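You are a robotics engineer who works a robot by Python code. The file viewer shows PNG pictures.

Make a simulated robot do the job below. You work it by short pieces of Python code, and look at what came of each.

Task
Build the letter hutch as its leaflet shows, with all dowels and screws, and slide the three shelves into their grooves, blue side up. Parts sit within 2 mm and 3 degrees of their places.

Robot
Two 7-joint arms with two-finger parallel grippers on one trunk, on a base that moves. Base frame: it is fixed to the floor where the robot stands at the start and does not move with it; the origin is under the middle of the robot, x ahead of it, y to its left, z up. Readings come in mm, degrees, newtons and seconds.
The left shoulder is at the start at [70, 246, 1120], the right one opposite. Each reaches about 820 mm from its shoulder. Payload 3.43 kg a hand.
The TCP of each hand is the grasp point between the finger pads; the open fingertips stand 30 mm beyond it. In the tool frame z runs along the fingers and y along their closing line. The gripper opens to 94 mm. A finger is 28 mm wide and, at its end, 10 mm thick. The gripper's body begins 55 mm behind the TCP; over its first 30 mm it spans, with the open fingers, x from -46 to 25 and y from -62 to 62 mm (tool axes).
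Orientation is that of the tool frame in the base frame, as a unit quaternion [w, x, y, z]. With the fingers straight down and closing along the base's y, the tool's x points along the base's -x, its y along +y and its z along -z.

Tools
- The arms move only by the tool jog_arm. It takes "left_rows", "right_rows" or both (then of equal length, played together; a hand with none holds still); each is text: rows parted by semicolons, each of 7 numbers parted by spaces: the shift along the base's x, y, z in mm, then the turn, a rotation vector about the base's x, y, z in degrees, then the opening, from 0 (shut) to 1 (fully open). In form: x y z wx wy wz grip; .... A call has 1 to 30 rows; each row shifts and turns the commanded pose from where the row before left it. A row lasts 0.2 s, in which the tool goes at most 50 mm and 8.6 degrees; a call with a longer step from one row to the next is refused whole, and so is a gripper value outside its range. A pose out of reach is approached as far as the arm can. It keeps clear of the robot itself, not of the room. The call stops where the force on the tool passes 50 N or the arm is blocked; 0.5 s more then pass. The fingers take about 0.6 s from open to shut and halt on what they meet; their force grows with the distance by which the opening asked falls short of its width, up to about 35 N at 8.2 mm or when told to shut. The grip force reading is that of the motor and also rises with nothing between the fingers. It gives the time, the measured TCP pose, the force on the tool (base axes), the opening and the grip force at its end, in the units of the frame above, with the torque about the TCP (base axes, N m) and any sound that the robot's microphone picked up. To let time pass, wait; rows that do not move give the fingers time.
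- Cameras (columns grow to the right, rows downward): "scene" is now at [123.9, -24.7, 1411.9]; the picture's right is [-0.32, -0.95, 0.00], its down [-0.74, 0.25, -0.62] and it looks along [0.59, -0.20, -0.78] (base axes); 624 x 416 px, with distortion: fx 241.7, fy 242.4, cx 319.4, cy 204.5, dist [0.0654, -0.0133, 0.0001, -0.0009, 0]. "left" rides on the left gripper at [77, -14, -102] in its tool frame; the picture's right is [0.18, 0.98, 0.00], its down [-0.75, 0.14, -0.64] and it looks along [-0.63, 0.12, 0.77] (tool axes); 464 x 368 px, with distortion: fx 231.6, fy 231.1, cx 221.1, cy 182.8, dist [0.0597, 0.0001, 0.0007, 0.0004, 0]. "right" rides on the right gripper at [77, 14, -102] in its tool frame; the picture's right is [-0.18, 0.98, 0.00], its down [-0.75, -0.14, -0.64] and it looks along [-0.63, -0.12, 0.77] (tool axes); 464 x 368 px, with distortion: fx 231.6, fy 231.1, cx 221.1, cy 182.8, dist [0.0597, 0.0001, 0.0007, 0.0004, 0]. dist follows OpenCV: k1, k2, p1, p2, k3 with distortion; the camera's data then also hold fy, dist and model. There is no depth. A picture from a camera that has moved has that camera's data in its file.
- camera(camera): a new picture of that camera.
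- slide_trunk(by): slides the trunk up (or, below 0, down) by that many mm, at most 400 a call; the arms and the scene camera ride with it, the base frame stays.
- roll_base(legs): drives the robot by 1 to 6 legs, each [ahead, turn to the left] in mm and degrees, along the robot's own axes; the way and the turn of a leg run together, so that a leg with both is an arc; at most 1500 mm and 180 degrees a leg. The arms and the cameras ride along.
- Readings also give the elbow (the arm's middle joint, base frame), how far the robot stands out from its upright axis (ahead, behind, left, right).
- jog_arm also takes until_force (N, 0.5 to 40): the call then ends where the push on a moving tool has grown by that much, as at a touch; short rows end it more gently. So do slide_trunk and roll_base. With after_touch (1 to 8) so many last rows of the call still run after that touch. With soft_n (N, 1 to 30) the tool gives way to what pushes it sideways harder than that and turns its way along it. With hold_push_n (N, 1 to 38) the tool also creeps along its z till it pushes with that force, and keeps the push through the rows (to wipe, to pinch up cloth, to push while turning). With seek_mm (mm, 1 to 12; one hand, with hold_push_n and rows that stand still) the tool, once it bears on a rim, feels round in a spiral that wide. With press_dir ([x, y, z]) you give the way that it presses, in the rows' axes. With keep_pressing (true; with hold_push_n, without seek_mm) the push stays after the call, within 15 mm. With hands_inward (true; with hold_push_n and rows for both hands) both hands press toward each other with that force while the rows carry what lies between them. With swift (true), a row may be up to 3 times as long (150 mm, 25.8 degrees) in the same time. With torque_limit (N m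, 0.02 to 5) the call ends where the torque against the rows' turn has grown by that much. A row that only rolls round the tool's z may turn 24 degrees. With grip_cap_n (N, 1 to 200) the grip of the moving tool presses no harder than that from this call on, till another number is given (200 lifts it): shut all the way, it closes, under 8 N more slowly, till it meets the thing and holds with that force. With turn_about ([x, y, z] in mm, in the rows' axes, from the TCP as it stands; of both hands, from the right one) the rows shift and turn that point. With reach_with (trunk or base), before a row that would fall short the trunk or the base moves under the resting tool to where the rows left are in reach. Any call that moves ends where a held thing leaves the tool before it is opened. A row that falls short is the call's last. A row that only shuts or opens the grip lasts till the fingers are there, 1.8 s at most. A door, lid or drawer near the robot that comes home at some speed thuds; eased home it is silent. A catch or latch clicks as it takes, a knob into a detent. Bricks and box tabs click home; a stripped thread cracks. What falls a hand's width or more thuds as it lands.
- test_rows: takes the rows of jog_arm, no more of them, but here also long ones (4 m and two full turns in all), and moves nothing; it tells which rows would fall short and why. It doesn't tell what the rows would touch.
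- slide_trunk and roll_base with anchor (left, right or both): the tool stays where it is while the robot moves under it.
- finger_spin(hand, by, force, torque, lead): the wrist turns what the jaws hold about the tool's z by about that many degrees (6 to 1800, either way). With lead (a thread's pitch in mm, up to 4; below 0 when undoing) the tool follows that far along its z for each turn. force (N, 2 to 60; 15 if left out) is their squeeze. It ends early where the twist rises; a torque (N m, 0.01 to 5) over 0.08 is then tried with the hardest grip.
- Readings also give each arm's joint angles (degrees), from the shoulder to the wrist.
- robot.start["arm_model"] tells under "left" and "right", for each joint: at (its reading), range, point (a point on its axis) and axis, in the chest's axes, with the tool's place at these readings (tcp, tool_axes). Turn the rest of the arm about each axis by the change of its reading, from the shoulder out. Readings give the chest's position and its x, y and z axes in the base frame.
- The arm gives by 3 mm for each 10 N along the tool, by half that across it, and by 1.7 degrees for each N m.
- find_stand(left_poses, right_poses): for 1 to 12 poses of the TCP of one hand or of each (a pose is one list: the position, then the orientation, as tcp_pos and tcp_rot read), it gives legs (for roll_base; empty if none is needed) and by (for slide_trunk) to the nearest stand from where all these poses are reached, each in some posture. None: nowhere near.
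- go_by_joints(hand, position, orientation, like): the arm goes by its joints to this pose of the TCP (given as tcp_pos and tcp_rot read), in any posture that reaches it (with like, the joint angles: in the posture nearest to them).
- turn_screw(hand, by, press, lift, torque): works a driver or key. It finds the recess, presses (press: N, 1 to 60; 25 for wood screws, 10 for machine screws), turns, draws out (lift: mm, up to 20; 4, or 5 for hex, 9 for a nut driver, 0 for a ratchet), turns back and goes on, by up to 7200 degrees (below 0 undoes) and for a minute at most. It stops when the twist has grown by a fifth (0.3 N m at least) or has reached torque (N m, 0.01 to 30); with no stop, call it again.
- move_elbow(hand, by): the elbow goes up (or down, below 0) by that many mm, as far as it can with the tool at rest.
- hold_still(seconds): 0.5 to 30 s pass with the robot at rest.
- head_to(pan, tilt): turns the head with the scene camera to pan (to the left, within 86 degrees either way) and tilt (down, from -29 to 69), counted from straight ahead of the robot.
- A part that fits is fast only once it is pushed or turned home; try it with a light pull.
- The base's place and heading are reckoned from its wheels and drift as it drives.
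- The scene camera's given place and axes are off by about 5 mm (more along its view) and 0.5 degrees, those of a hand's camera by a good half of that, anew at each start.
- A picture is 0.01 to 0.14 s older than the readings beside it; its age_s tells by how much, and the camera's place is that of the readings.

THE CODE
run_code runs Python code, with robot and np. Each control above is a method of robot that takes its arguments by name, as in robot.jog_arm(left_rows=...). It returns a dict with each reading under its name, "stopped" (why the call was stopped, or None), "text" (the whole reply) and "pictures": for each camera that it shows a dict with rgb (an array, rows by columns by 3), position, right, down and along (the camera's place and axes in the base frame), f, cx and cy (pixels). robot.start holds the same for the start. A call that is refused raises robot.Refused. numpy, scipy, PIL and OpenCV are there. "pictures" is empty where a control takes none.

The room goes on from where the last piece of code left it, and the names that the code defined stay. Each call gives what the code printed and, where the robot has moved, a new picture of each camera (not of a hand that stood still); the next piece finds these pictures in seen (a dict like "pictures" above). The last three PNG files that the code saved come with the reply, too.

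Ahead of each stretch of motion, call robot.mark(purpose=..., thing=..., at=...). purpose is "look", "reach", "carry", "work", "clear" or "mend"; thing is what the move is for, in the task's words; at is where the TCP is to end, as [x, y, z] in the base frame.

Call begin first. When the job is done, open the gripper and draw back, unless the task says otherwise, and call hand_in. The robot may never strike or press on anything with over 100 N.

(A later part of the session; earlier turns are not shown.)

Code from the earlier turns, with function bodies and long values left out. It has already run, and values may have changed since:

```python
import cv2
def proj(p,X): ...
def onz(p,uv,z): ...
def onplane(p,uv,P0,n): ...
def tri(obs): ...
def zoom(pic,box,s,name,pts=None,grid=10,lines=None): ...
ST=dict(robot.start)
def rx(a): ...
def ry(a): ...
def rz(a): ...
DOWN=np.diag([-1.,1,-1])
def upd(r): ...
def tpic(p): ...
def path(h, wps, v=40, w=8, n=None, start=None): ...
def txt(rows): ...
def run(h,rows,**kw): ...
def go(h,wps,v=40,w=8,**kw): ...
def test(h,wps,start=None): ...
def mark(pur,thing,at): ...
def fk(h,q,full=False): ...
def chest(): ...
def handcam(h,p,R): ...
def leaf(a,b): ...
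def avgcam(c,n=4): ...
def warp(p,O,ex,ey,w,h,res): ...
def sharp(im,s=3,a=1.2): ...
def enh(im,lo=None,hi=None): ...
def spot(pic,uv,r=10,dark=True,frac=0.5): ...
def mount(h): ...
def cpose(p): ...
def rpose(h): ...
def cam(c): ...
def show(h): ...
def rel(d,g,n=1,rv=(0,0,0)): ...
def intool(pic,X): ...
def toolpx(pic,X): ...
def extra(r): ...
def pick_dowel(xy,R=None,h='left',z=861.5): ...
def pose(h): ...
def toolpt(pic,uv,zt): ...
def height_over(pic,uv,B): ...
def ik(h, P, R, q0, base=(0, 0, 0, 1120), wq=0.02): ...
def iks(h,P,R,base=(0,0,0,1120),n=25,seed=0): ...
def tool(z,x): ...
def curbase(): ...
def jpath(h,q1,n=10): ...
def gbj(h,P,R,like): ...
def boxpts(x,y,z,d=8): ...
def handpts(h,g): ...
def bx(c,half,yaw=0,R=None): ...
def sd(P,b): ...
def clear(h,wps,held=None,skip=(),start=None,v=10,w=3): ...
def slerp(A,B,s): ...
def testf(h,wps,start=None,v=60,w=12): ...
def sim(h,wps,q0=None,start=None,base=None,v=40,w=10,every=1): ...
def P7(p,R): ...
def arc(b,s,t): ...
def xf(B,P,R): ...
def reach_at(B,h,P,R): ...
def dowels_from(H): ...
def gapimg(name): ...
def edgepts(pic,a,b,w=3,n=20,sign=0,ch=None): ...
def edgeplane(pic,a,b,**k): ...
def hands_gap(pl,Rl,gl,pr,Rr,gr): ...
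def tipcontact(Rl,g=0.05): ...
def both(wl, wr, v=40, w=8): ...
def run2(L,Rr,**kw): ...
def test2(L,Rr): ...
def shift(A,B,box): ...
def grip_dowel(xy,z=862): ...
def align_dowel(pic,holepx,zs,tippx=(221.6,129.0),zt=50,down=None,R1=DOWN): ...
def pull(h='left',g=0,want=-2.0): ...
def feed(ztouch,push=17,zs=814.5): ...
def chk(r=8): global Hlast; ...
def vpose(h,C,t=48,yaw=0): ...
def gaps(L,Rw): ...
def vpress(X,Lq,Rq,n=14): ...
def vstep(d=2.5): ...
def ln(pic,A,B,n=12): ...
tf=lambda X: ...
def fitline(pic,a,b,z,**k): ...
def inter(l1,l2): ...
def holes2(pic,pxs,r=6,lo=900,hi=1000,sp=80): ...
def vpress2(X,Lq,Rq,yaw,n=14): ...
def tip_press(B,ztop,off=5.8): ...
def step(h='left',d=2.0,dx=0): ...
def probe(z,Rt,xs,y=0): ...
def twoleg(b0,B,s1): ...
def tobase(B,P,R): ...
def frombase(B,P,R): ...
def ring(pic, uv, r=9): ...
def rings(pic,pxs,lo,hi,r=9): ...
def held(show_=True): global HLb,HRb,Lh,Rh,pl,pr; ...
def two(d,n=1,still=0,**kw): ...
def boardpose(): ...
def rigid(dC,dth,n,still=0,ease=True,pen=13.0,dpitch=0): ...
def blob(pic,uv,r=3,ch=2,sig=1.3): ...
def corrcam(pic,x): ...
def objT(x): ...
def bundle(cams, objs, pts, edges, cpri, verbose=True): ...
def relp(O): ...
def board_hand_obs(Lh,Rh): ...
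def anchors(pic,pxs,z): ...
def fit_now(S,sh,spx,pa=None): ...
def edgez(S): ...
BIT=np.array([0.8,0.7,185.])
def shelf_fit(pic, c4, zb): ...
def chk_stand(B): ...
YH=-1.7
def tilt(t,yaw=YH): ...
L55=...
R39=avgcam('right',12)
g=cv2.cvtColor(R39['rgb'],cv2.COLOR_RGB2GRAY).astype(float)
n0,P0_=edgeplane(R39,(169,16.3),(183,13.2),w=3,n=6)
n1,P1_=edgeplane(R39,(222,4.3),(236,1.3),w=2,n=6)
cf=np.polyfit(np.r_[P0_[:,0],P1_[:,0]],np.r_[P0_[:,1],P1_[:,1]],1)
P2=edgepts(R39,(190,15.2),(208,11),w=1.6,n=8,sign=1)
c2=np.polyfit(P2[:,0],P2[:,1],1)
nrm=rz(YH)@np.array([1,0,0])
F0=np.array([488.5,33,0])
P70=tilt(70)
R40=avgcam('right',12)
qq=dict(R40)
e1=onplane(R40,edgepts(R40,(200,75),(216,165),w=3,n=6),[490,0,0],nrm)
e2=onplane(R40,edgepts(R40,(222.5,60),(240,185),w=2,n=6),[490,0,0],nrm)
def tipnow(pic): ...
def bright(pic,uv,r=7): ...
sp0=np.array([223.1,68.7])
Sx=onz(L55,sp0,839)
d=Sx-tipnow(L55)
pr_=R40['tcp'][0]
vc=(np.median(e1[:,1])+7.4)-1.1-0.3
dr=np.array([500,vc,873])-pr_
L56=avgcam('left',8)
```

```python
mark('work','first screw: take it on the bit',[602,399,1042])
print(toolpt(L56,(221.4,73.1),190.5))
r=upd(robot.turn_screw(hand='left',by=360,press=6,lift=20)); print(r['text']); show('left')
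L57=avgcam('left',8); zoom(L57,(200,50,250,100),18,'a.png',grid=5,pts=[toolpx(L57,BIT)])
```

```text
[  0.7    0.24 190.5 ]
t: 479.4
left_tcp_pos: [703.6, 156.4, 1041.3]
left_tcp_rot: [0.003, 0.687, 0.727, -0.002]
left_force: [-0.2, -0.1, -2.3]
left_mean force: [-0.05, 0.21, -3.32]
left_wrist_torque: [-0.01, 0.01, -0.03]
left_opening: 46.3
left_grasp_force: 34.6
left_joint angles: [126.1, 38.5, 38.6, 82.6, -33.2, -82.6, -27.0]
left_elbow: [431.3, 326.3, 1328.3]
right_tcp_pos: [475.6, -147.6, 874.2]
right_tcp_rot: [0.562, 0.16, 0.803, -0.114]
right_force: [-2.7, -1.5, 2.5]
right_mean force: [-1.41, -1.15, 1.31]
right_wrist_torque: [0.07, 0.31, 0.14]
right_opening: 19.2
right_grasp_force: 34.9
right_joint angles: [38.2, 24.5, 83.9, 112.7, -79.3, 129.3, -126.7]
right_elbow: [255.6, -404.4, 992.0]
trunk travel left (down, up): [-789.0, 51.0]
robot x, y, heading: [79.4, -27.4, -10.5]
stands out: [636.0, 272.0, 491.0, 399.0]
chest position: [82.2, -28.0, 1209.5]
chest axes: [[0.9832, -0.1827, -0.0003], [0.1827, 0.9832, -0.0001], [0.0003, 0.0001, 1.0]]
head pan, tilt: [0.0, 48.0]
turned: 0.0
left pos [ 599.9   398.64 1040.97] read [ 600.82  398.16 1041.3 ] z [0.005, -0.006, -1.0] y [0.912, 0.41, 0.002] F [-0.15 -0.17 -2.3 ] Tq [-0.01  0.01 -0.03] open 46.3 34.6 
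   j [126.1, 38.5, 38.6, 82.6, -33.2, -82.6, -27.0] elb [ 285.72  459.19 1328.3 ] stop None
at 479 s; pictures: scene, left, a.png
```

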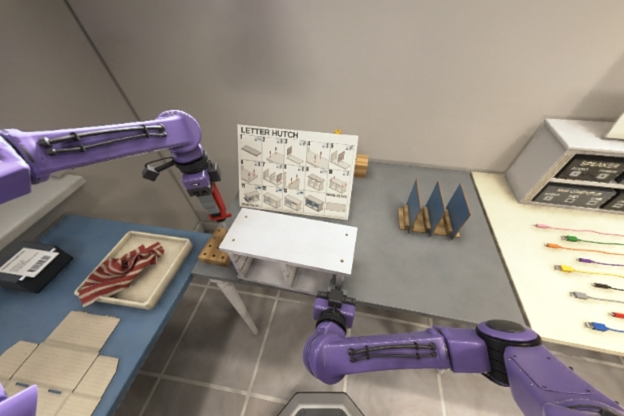

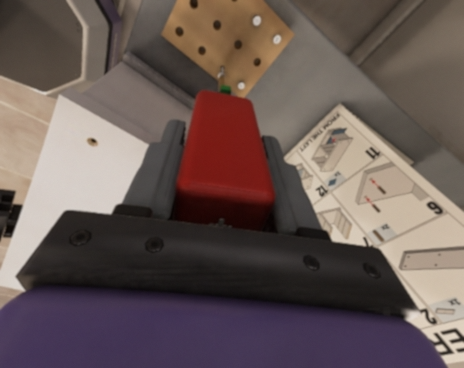

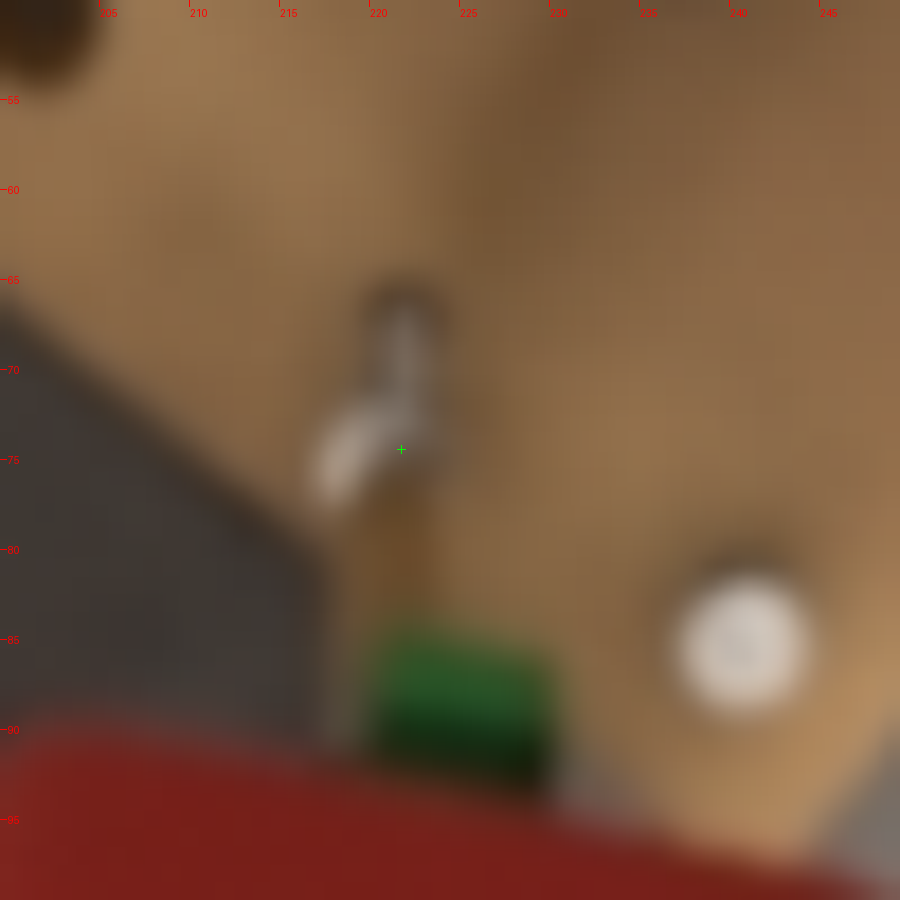

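```python
mark('carry','first screw',[527,319.5,1200])
p,R=pose('left'); Rn=rz(-66)@DOWN
wl=[(p+[0,0,25],R,0,13),([598,396,1150],rz(-45)@DOWN,0,35),([580,385,1215],rz(-25)@DOWN,0,35),([535,328,1222],rz(-5)@DOWN,0,30),([527.5,319,1208],DOWN,0,12)]
t=testf('left',wl); print(t)
run('left',path('left',wl[:1])); L58=avgcam('left',8); zoom(L58,(200,50,250,100),18,'b.png',grid=5,pts=[toolpx(L58,BIT+[0,0,z]) for z in (0,20,30,40)]); print(pose('left')[0])
```

```text
every row is in reach
[ 599.45  398.74 1066.07]
at 480 s; pictures: scene, left, b.png
```

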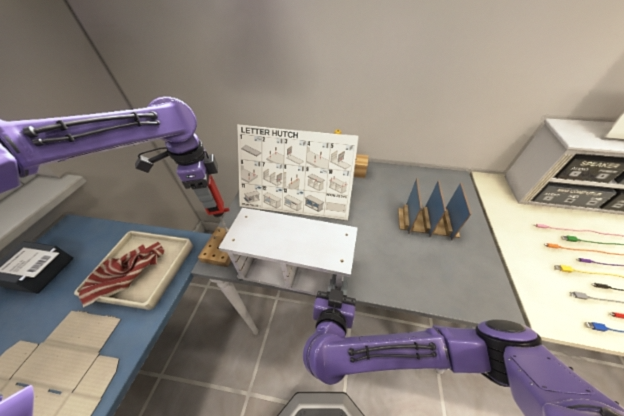

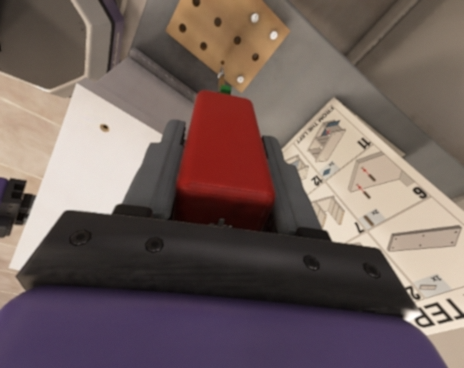

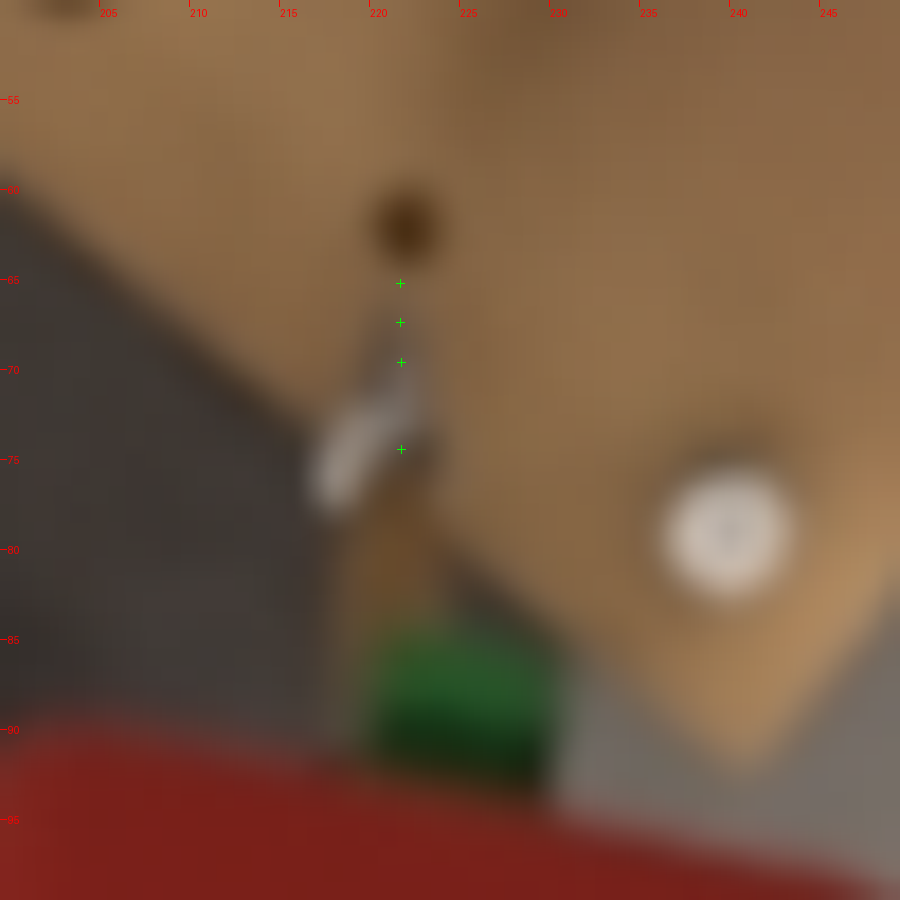

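```python
go('left',wl[1:],w=7); show('left')
L59=avgcam('left',10); zoom(L59,(200,45,250,95),18,'a.png',grid=5,pts=[toolpx(L59,BIT+[0,0,z]) for z in (0,35)]); S24=avgcam('scene',8); zoom(S24,(205,190,265,260),12,'b.png',grid=5)
```

```text
left pos [ 528.13  317.11 1209.36] read [ 528.68  317.66 1209.2 ] z [0.002, 0.004, -1.0] y [0.001, 1.0, 0.004] F [-0.15 -0.17 -2.8 ] Tq [ 0.02  0.02 -0.03] open 46.3 33.7 
   j [160.0, 25.4, 25.2, 96.0, -4.6, -91.8, 42.9] elb [ 204.32  391.63 1450.9 ] stop None
at 483 s; pictures: scene, left, a.png, b.png
```

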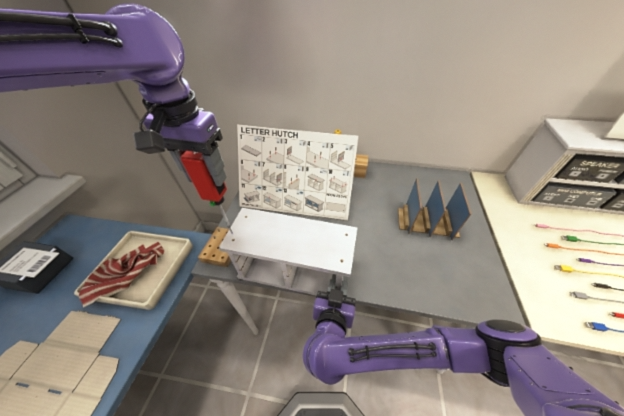

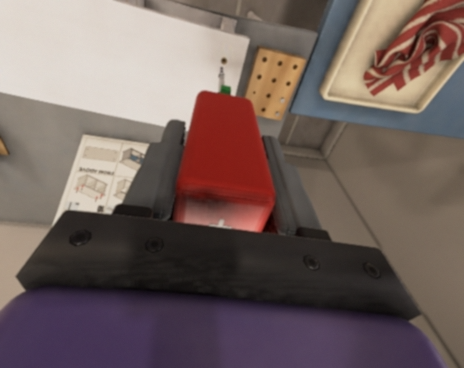

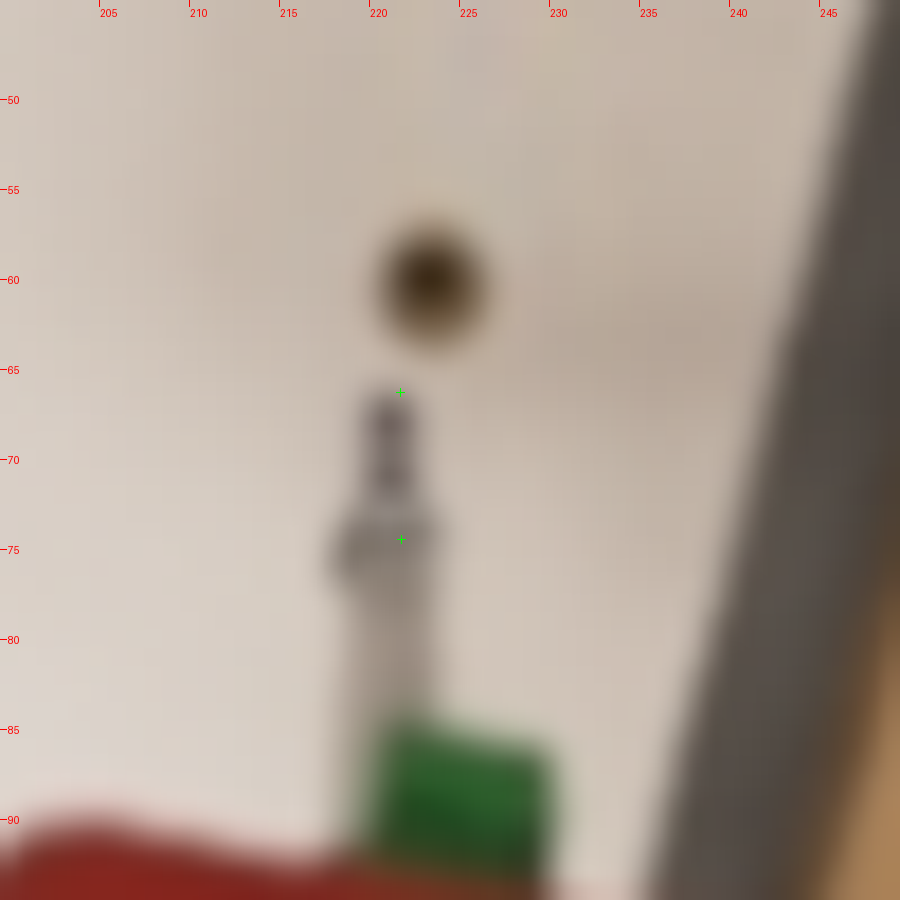

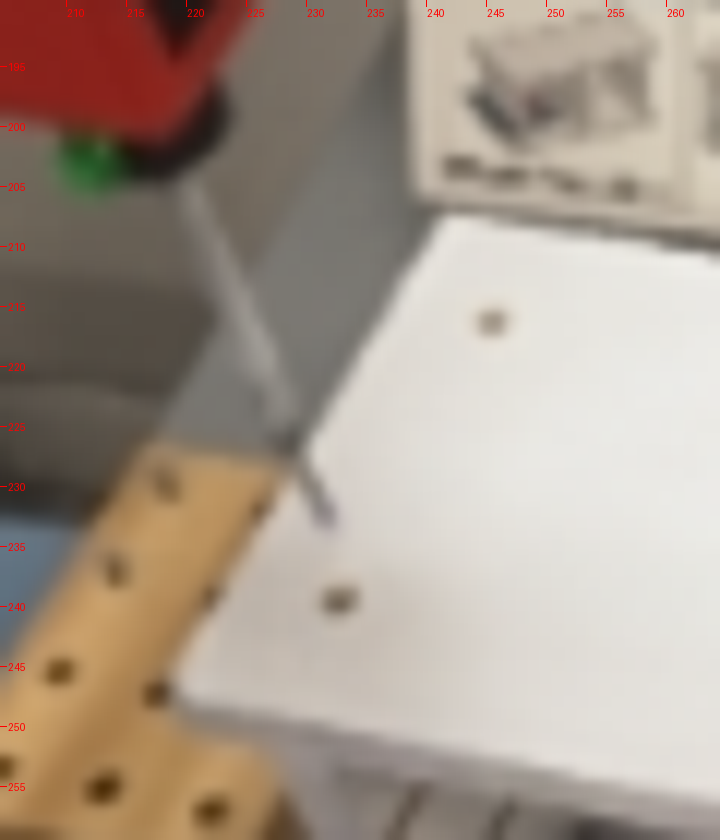

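```python
hp=ring(L59,(223.6,60.5),7); Xh,e=tri([(L59,hp),(S24,blob(S24,(232.8,239.5)))]); Xp,e2=tri([(L59,(221.1,66.2)),(S24,(231.8,233.6))]); print(hp,Xh,Xp,Xh-Xp,e,e2)
Hh=onz(L59,hp,970.5); zt=L59['tcp'][0][2]-970.5-(Xp-Xh)[2]; STIP=toolpt(L59,(221.1,66.2),zt); print(Hh,STIP)
p,R=L59['tcp']; d=Hh-(p+R@STIP); print(d)
```

```text
[223.58  60.48] [528.15 318.75 965.39] [529.78 315.36 990.71] [ -1.63   3.39 -25.32] [array([-1.63,  1.76]), array([-0.98,  0.74])] [array([-1.9 ,  2.09]), array([-1.12,  0.86])]
[524.59 320.23 970.5 ] [  2.27  -0.42 213.71]
[ -1.19   3.19 -25.31]
at 483 s; pictures: none, as the robot has not moved
```

```python
mark('work','first screw into the left front hole',[527,320,1155])
run('left',rel(d+[0,0,4],0,3)); L60=avgcam('left',10); zoom(L60,(205,52,240,87),26,'a.png',grid=5,pts=[toolpx(L60,STIP+[0,0,4])]); show('left')
```

```text
left pos [ 526.6   321.88 1187.41] read [ 527.08  322.08 1187.5 ] z [0.001, 0.005, -1.0] y [0.003, 1.0, 0.005] F [-0.45  0.04 -2.8 ] Tq [ 0.    0.02 -0.01] open 46.3 34.4 
   j [159.2, 26.3, 24.1, 98.6, -7.6, -87.7, 41.7] elb [ 206.86  393.68 1448.9 ] stop None
at 485 s; pictures: scene, left, a.png
```

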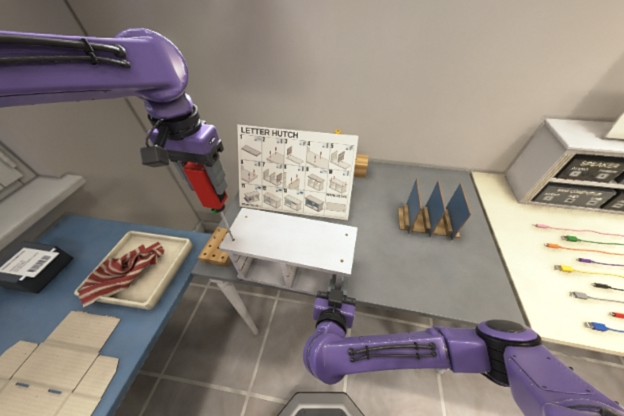

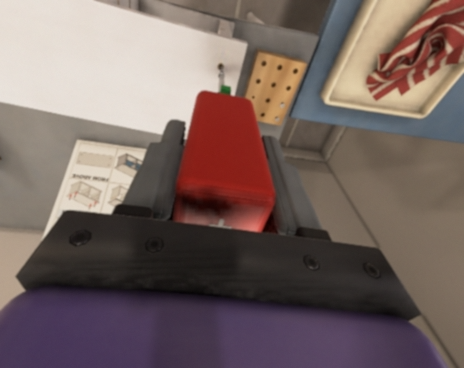

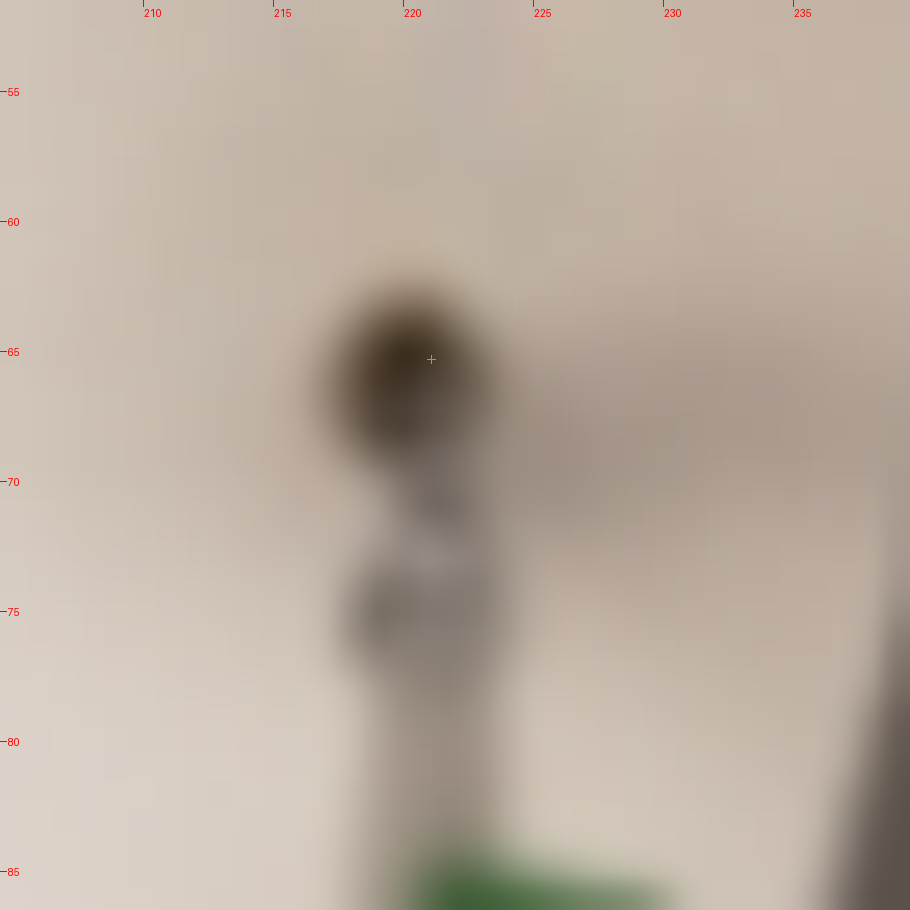

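```python
run('left',rel([0.4,-1.1,-1],0,1)); z0=pose('left')[0][2]; t0=ST['t']
r=upd(robot.turn_screw(hand='left',by=7200,press=25,lift=12)); print(r['t']-t0,r['stopped'],r['text'].split('head pan')[1]); show('left'); show('right')
L61=avgcam('left',8); zoom(L61,(200,50,250,100),18,'a.png',grid=5,pts=[toolpx(L61,BIT)]); S25=avgcam('scene',8); zoom(S25,(205,190,265,260),12,'b.png',grid=5)
```

```text
34.60000000000002 the driver has come to a stand: the screw is home, or wants a harder push , tilt: [0.0, 48.0]
turned: 0.0
stopped: the driver has come to a stand: the screw is home, or wants a harder push
left pos [ 521.64  319.82 1154.8 ] read [ 522.   319.7 1154.9] z [0.021, 0.005, -1.0] y [-0.024, 1.0, 0.005] F [ 0.25 -0.65 -3.1 ] Tq [-0.03 -0.02  0.01] open 46.3 34.7 
   j [159.4, 25.8, 21.4, 103.6, -11.4, -79.2, 40.7] elb [ 207.58  392.35 1446.1 ] stop the driver has come to a stand: the screw is home, or wants a harder push
right pos [497.47  32.91 873.9 ] read [496.68  32.67 874.1 ] z [0.94, -0.03, -0.341] y [0.03, 1.0, -0.005] F [-2.71 -1.04  0.4 ] Tq [ 0.05 -0.   -0.11] open 19.2 35.7 
   j [38.2, 24.5, 83.9, 112.7, -79.3, 129.3, -126.8] elb [ 383.55 -285.94  992.  ] stop the driver has come to a stand: the screw is home, or wants a harder push
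at 520 s; pictures: scene, left, a.png, b.png
```

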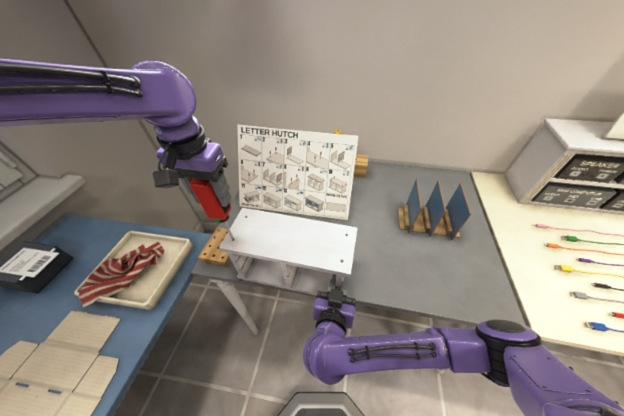

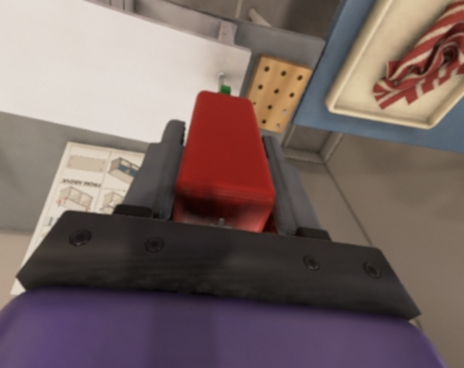

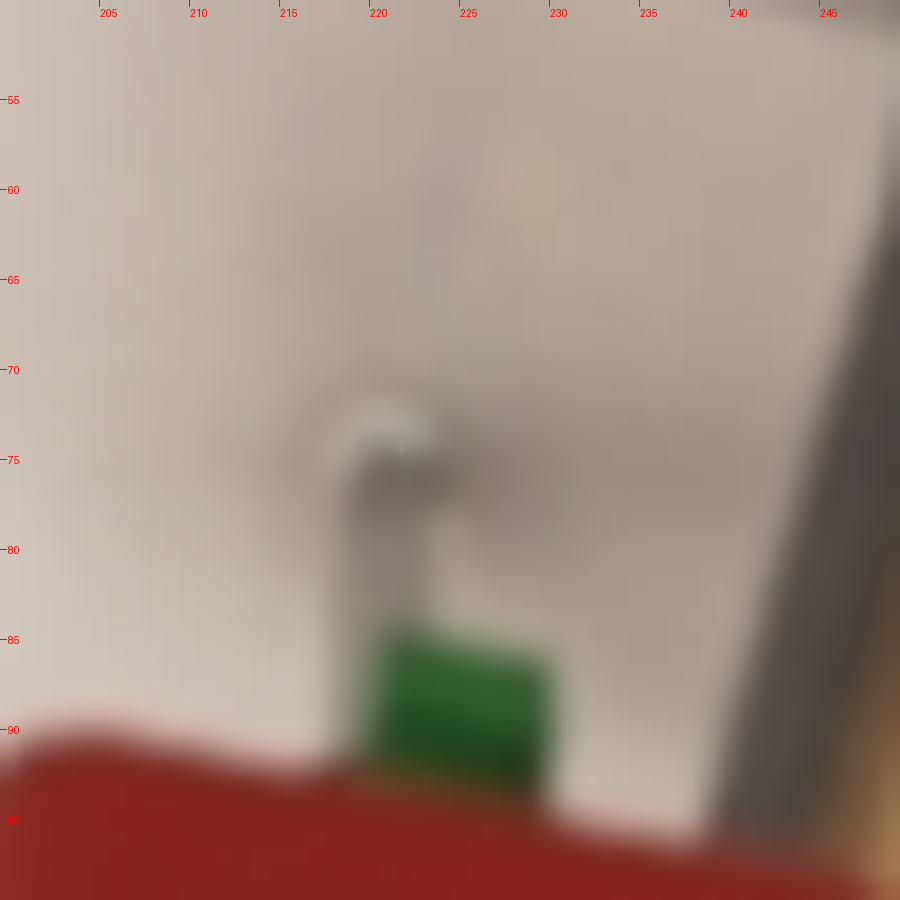

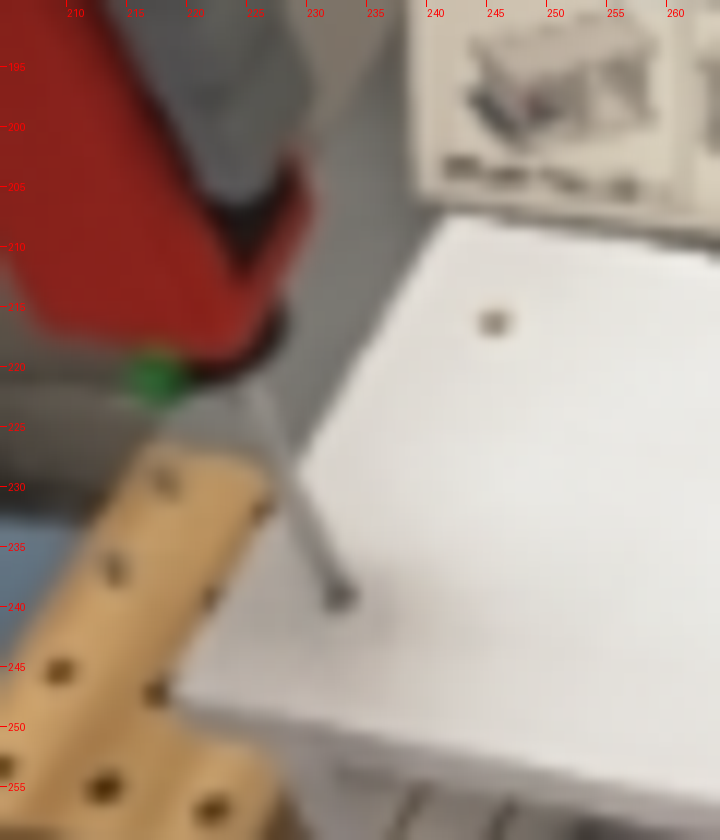

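```python
mark('reach','second screw',[603,459,1040])
p,R=pose('left'); Z1=p[2]
SCR=np.array([[599.3,399.5],[629.7,398.4],[602.2,459.2],[631.6,458.6]])
wl=[(p+[0,0,22],R,0,22),([560,400,1180],DOWN,0),([598,455,1110],DOWN,0),([603,458.5,1042],DOWN,0,30)]
t=testf('left',wl); print(t)
if 'every row' in t:
    go('left',wl,v=45); show('left'); L62=avgcam('left',12); print(proj(L62,np.array([[524.6,320.2,970.5],[604.5,318,970.5]])))
    zoom(L62,(185,40,275,120),11,'a.png',grid=5,pts=[toolpx(L62,BIT)]); zoom(L62,(0,0,140,140),7,'b.png'); S26=avgcam('scene',10); zoom(S26,(215,200,265,255),16,'c.png',grid=5)
```

```text
every row is in reach
left pos [ 601.58  459.83 1043.1 ] read [ 602.39  459.92 1043.6 ] z [0.004, 0.001, -1.0] y [0.002, 1.0, 0.001] F [ 0.46 -0.36 -3.3 ] Tq [ 0.04 -0.01  0.  ] open 46.3 34.4 
   j [131.5, 31.2, 19.8, 75.5, -18.4, -76.0, 20.5] elb [ 288.19  435.18 1357.6 ] stop None
[[ -51.36 -100.8 ]
 [  19.81   83.91]]
at 522 s; pictures: scene, left, a.png, b.png, c.png
```

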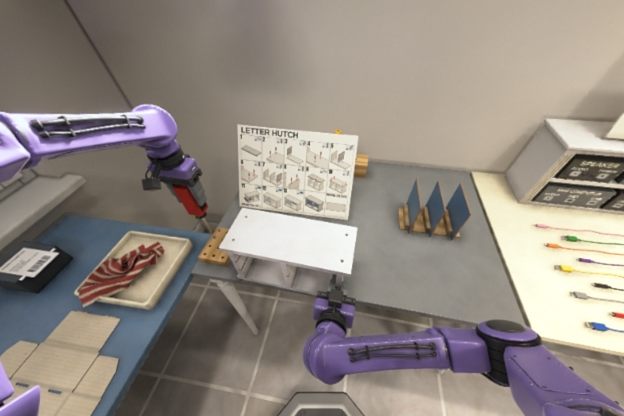

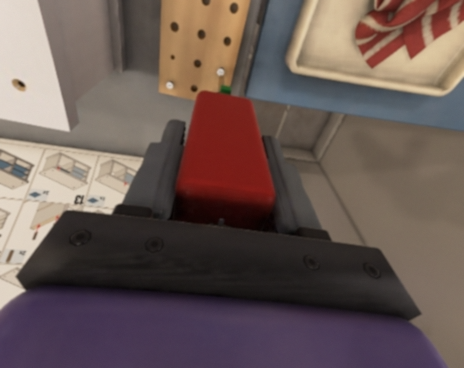

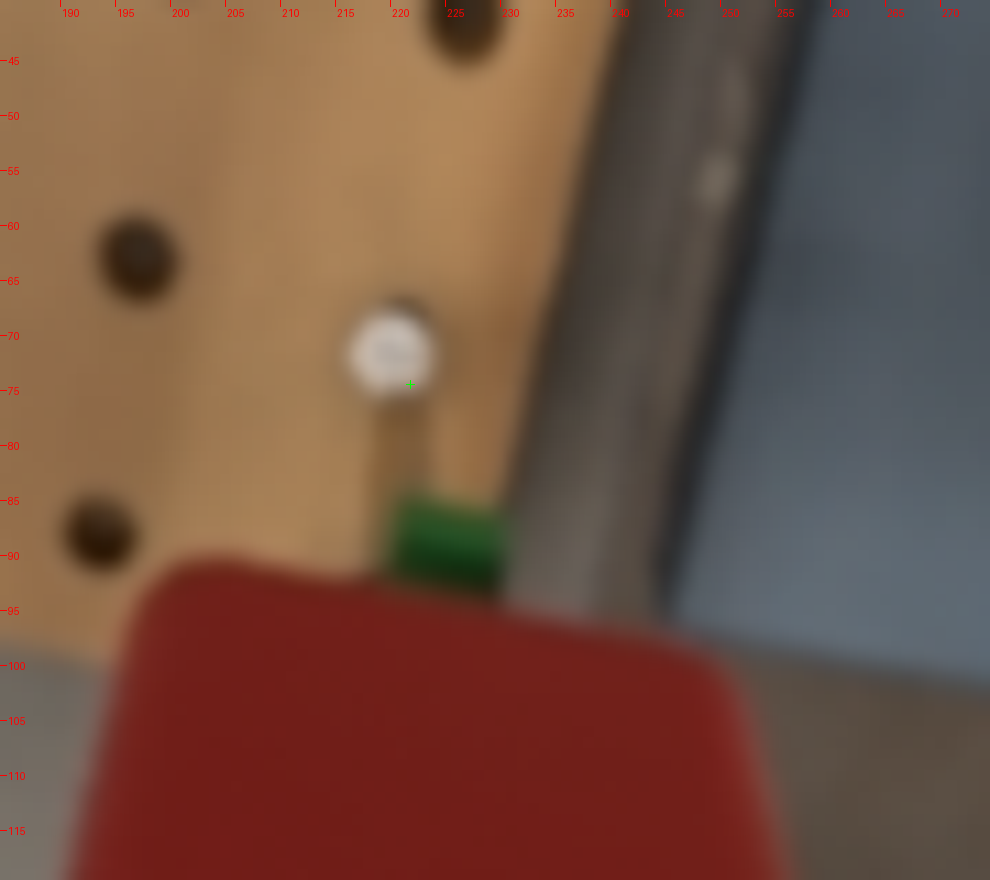

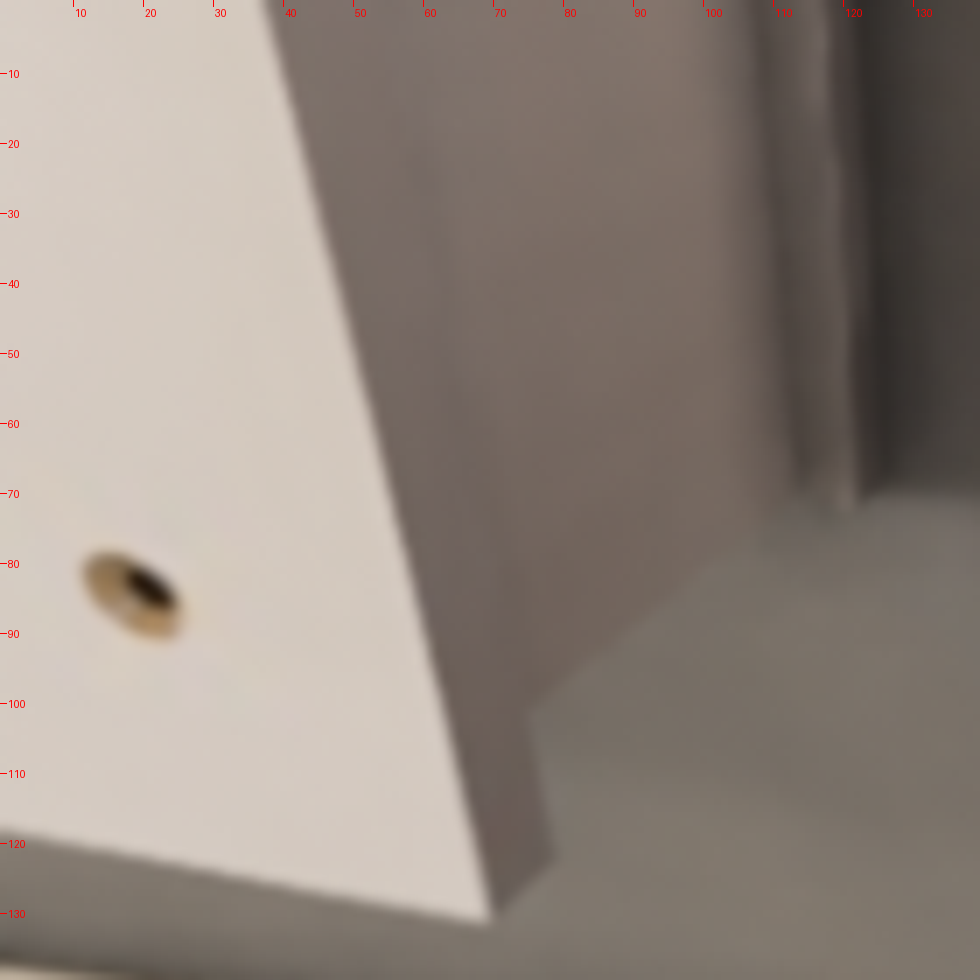

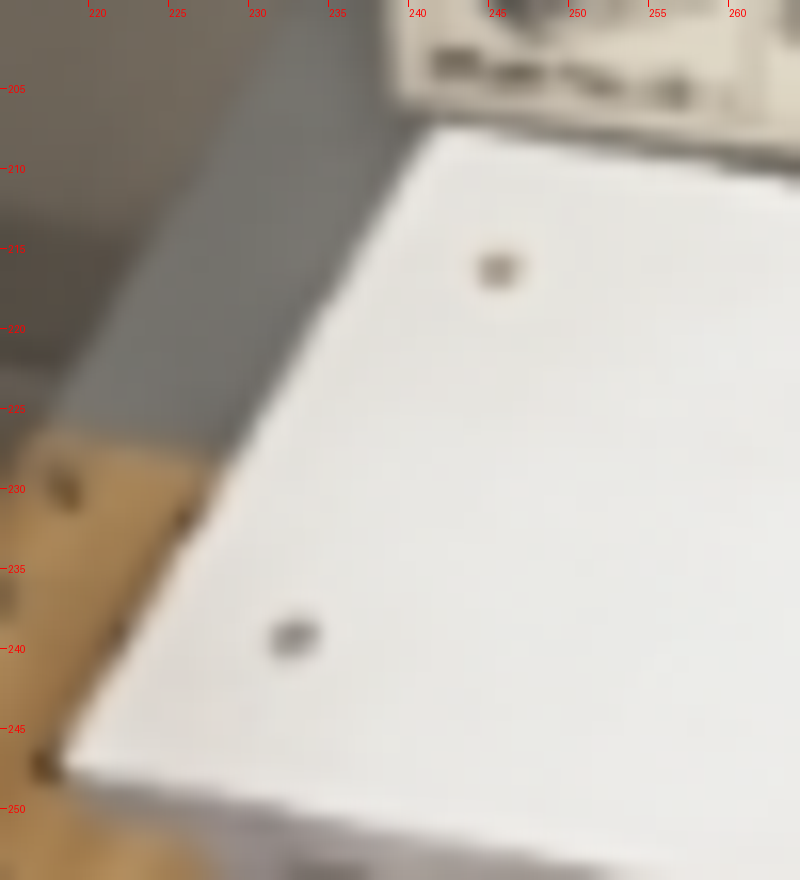

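```python
BIT=np.array([0.6,-0.3,185.])
def over_screw(pic,uv):
    Sx=onz(pic,uv,839); d=Sx-tipnow(pic); print('screw',Sx,'offset',d); d[2]+=4.5
    run('left',rel(d,0,2)); q=avgcam('left',8); zoom(q,(205,58,240,93),26,'a.png',grid=5,pts=[toolpx(q,BIT+[0,0,q['tcp'][0][2]-839-185])]); show('left'); return q
mark('work','second screw: take it on the bit',[604,458,1028])
q=over_screw(L62,(220.1,71.6))
```

```text
screw [602.9  458.99 839.  ] offset [  2.03  -0.65 -18.61]
left pos [ 604.58  457.9  1028.51] read [ 605.05  457.73 1029.4 ] z [0.003, 0.001, -1.0] y [0.001, 1.0, 0.001] F [-1.17 -0.02 -3.5 ] Tq [0.04 0.01 0.01] open 46.3 34.6 
   j [129.7, 30.8, 19.8, 75.0, -19.0, -74.2, 19.9] elb [ 294.52  433.76 1352.6 ] stop None
at 523 s; pictures: scene, left, a.png
```

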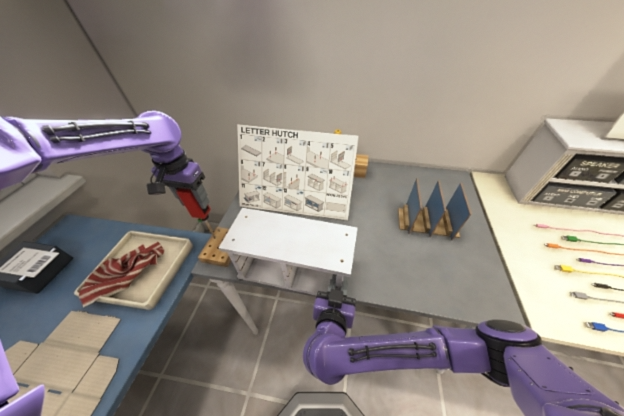

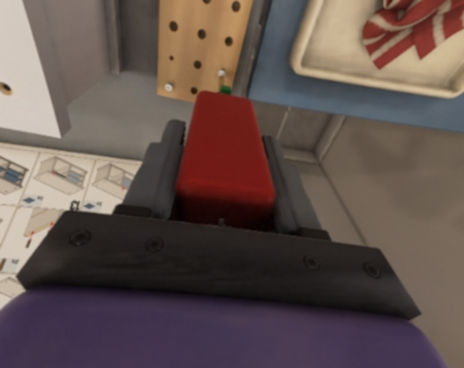

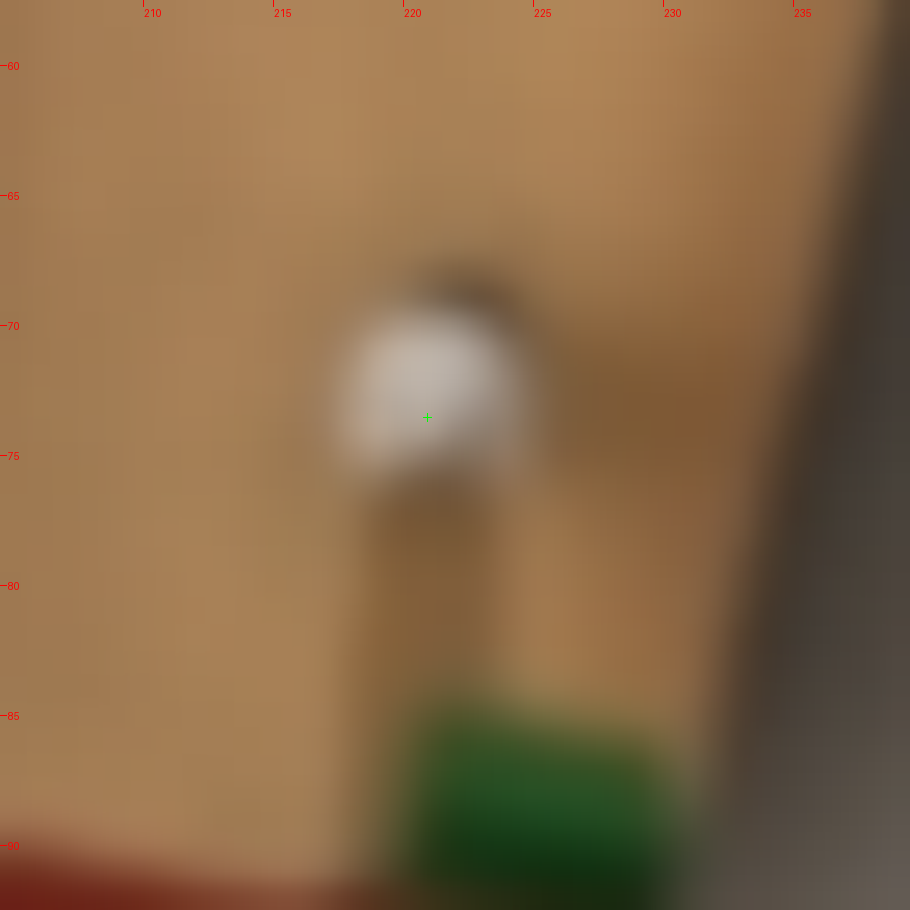

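```python
def take():
    t0=ST['t']; r=upd(robot.turn_screw(hand='left',by=360,press=6,lift=20)); print(r['t']-t0,r['stopped'],r['text'].split('head pan')[1]); show('left')
    q=avgcam('left',8); zoom(q,(200,50,250,100),18,'a.png',grid=5,pts=[toolpx(q,BIT)]); return q
q=take()
```

```text
25.5 None , tilt: [0.0, 48.0]
turned: 0.0
left pos [ 603.64  459.14 1040.54] read [ 603.96  459.46 1041.2 ] z [0.008, -0.003, -1.0] y [0.001, 1.0, -0.003] F [ 0.07 -0.19 -3.2 ] Tq [0.   0.05 0.  ] open 46.3 34.4 
   j [131.4, 30.7, 19.1, 75.2, -17.6, -75.2, 19.5] elb [ 292.38  432.08 1354.6 ] stop None
at 548 s; pictures: scene, left, a.png
```

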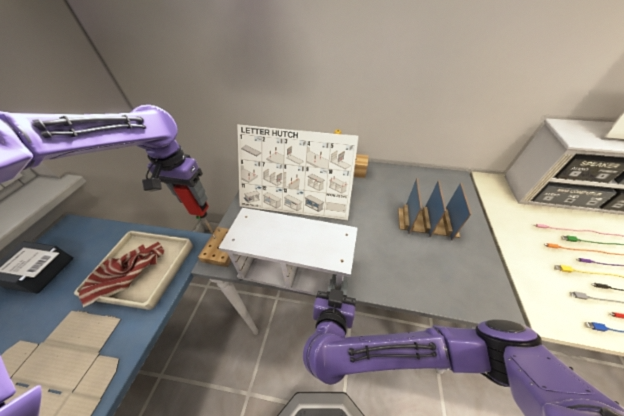

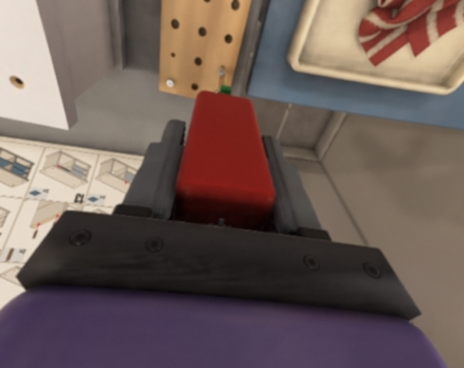

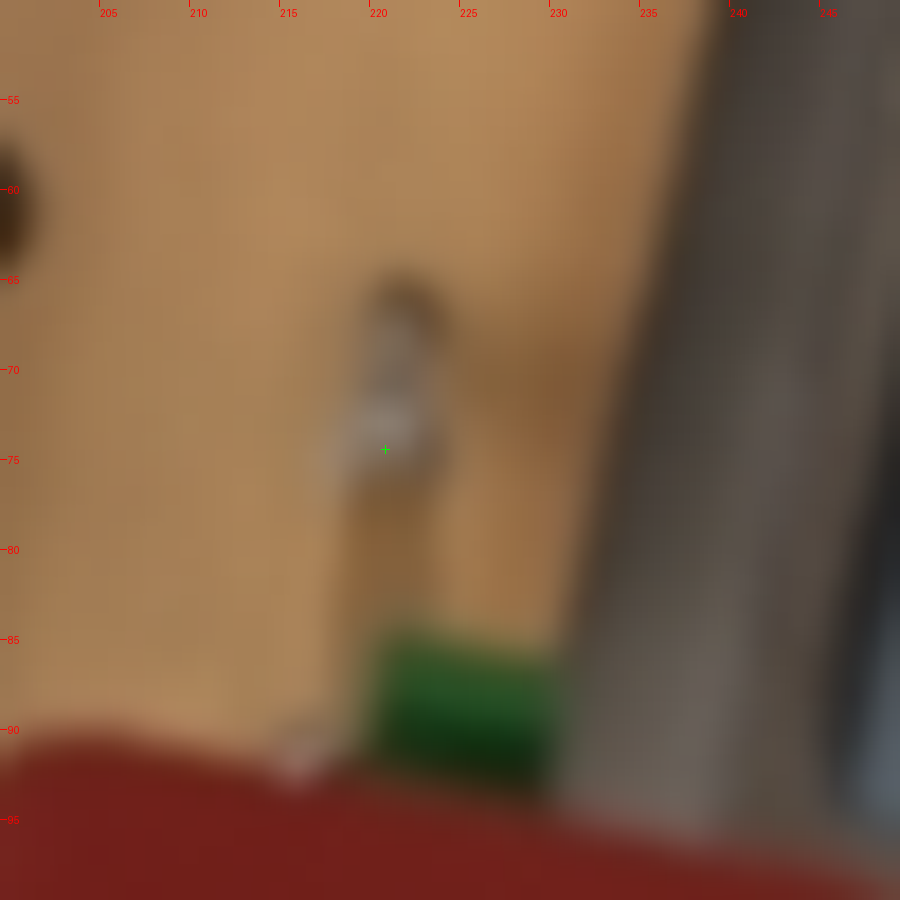

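```python
def carry_screw(H,mid):
    p,R=pose('left'); yaw=np.degrees(np.arctan2(-R[0,1],R[1,1]))
    wl=[(p+[0,0,25],R,0,13),([p[0]-3,p[1]-4,1150],rz(yaw*.65)@DOWN,0,35),([p[0]-6,(p[1]+370)/2 if p[1]>420 else p[1]-12,1208],rz(yaw*.35)@DOWN,0,35),(mid,DOWN,0,38),([H[0]+1.5,H[1],1202],DOWN,0,14)]
    t=testf('left',wl); print(t)
    if 'every row' in t:
        go('left',wl,w=7); show('left'); q=avgcam('left',10); zoom(q,(200,45,250,95),18,'a.png',grid=5,pts=[toolpx(q,STIP)]); return q
STIP=np.array([1.4,-0.3,214.])
mark('carry','second screw',[606,318,1202])
q=carry_screw([604.5,318],[605,330,1214])
```

```text
every row is in reach
left pos [ 606.34  316.81 1204.29] read [ 606.03  316.5  1204.1 ] z [-0.001, 0.006, -1.0] y [0.001, 1.0, 0.006] F [ 0.17 -0.15 -4.5 ] Tq [-0.04 -0.03  0.02] open 46.3 34.5 
   j [146.0, 16.1, 26.3, 74.9, 1.1, -95.6, 38.6] elb [ 274.76  358.26 1428.8 ] stop None
at 551 s; pictures: scene, left, a.png
```

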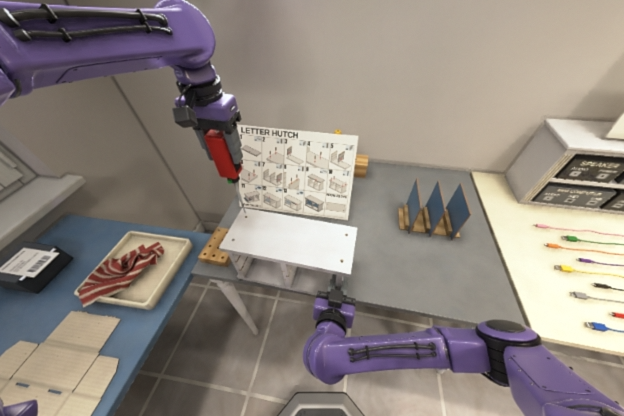

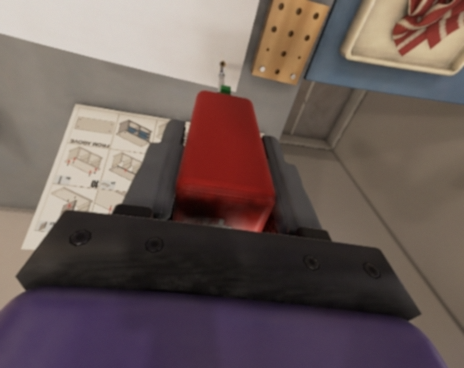

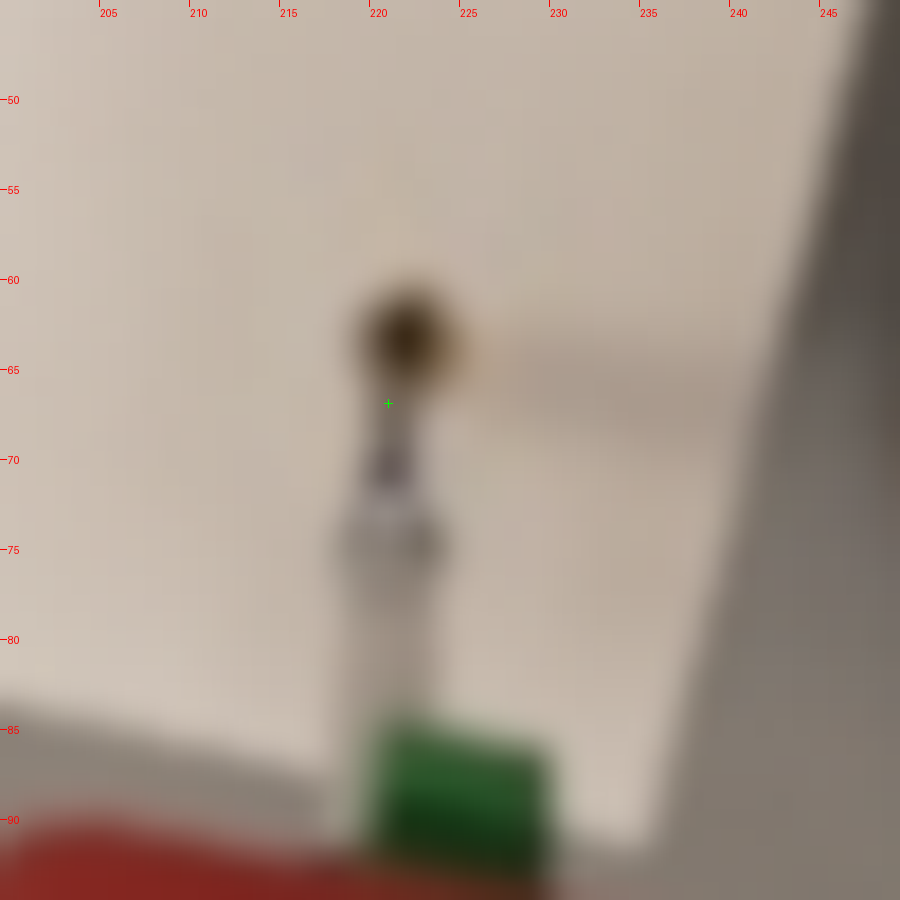

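```python
def over_hole(q,uv):
    p,R=q['tcp']; Hh=onz(q,uv,970.5); d=Hh-(p+R@STIP); print('hole',Hh,'offset',d)
    run('left',rel(d+[0,0,3.5],0,3)); q=avgcam('left',10); zoom(q,(205,52,240,87),26,'a.png',grid=5,pts=[toolpx(q,STIP+[0,0,q['tcp'][0][2]-970.5-214])]); show('left'); return q
mark('work','second screw into the left rear hole',[606,318,1155])
q=over_hole(q,(222.3,63.6))
```

```text
hole [605.58 319.87 970.5 ] offset [  0.62   1.87 -19.98]
left pos [ 607.96  318.42 1186.23] read [ 608.14  318.81 1187.  ] z [0.0, 0.003, -1.0] y [0.001, 1.0, 0.003] F [-0.09 -0.04 -3.2 ] Tq [-0.02  0.02  0.  ] open 46.3 34.8 
   j [145.2, 16.6, 25.7, 76.7, -0.7, -92.3, 37.4] elb [ 278.61  362.74 1424.4 ] stop None
at 553 s; pictures: scene, left, a.png
```

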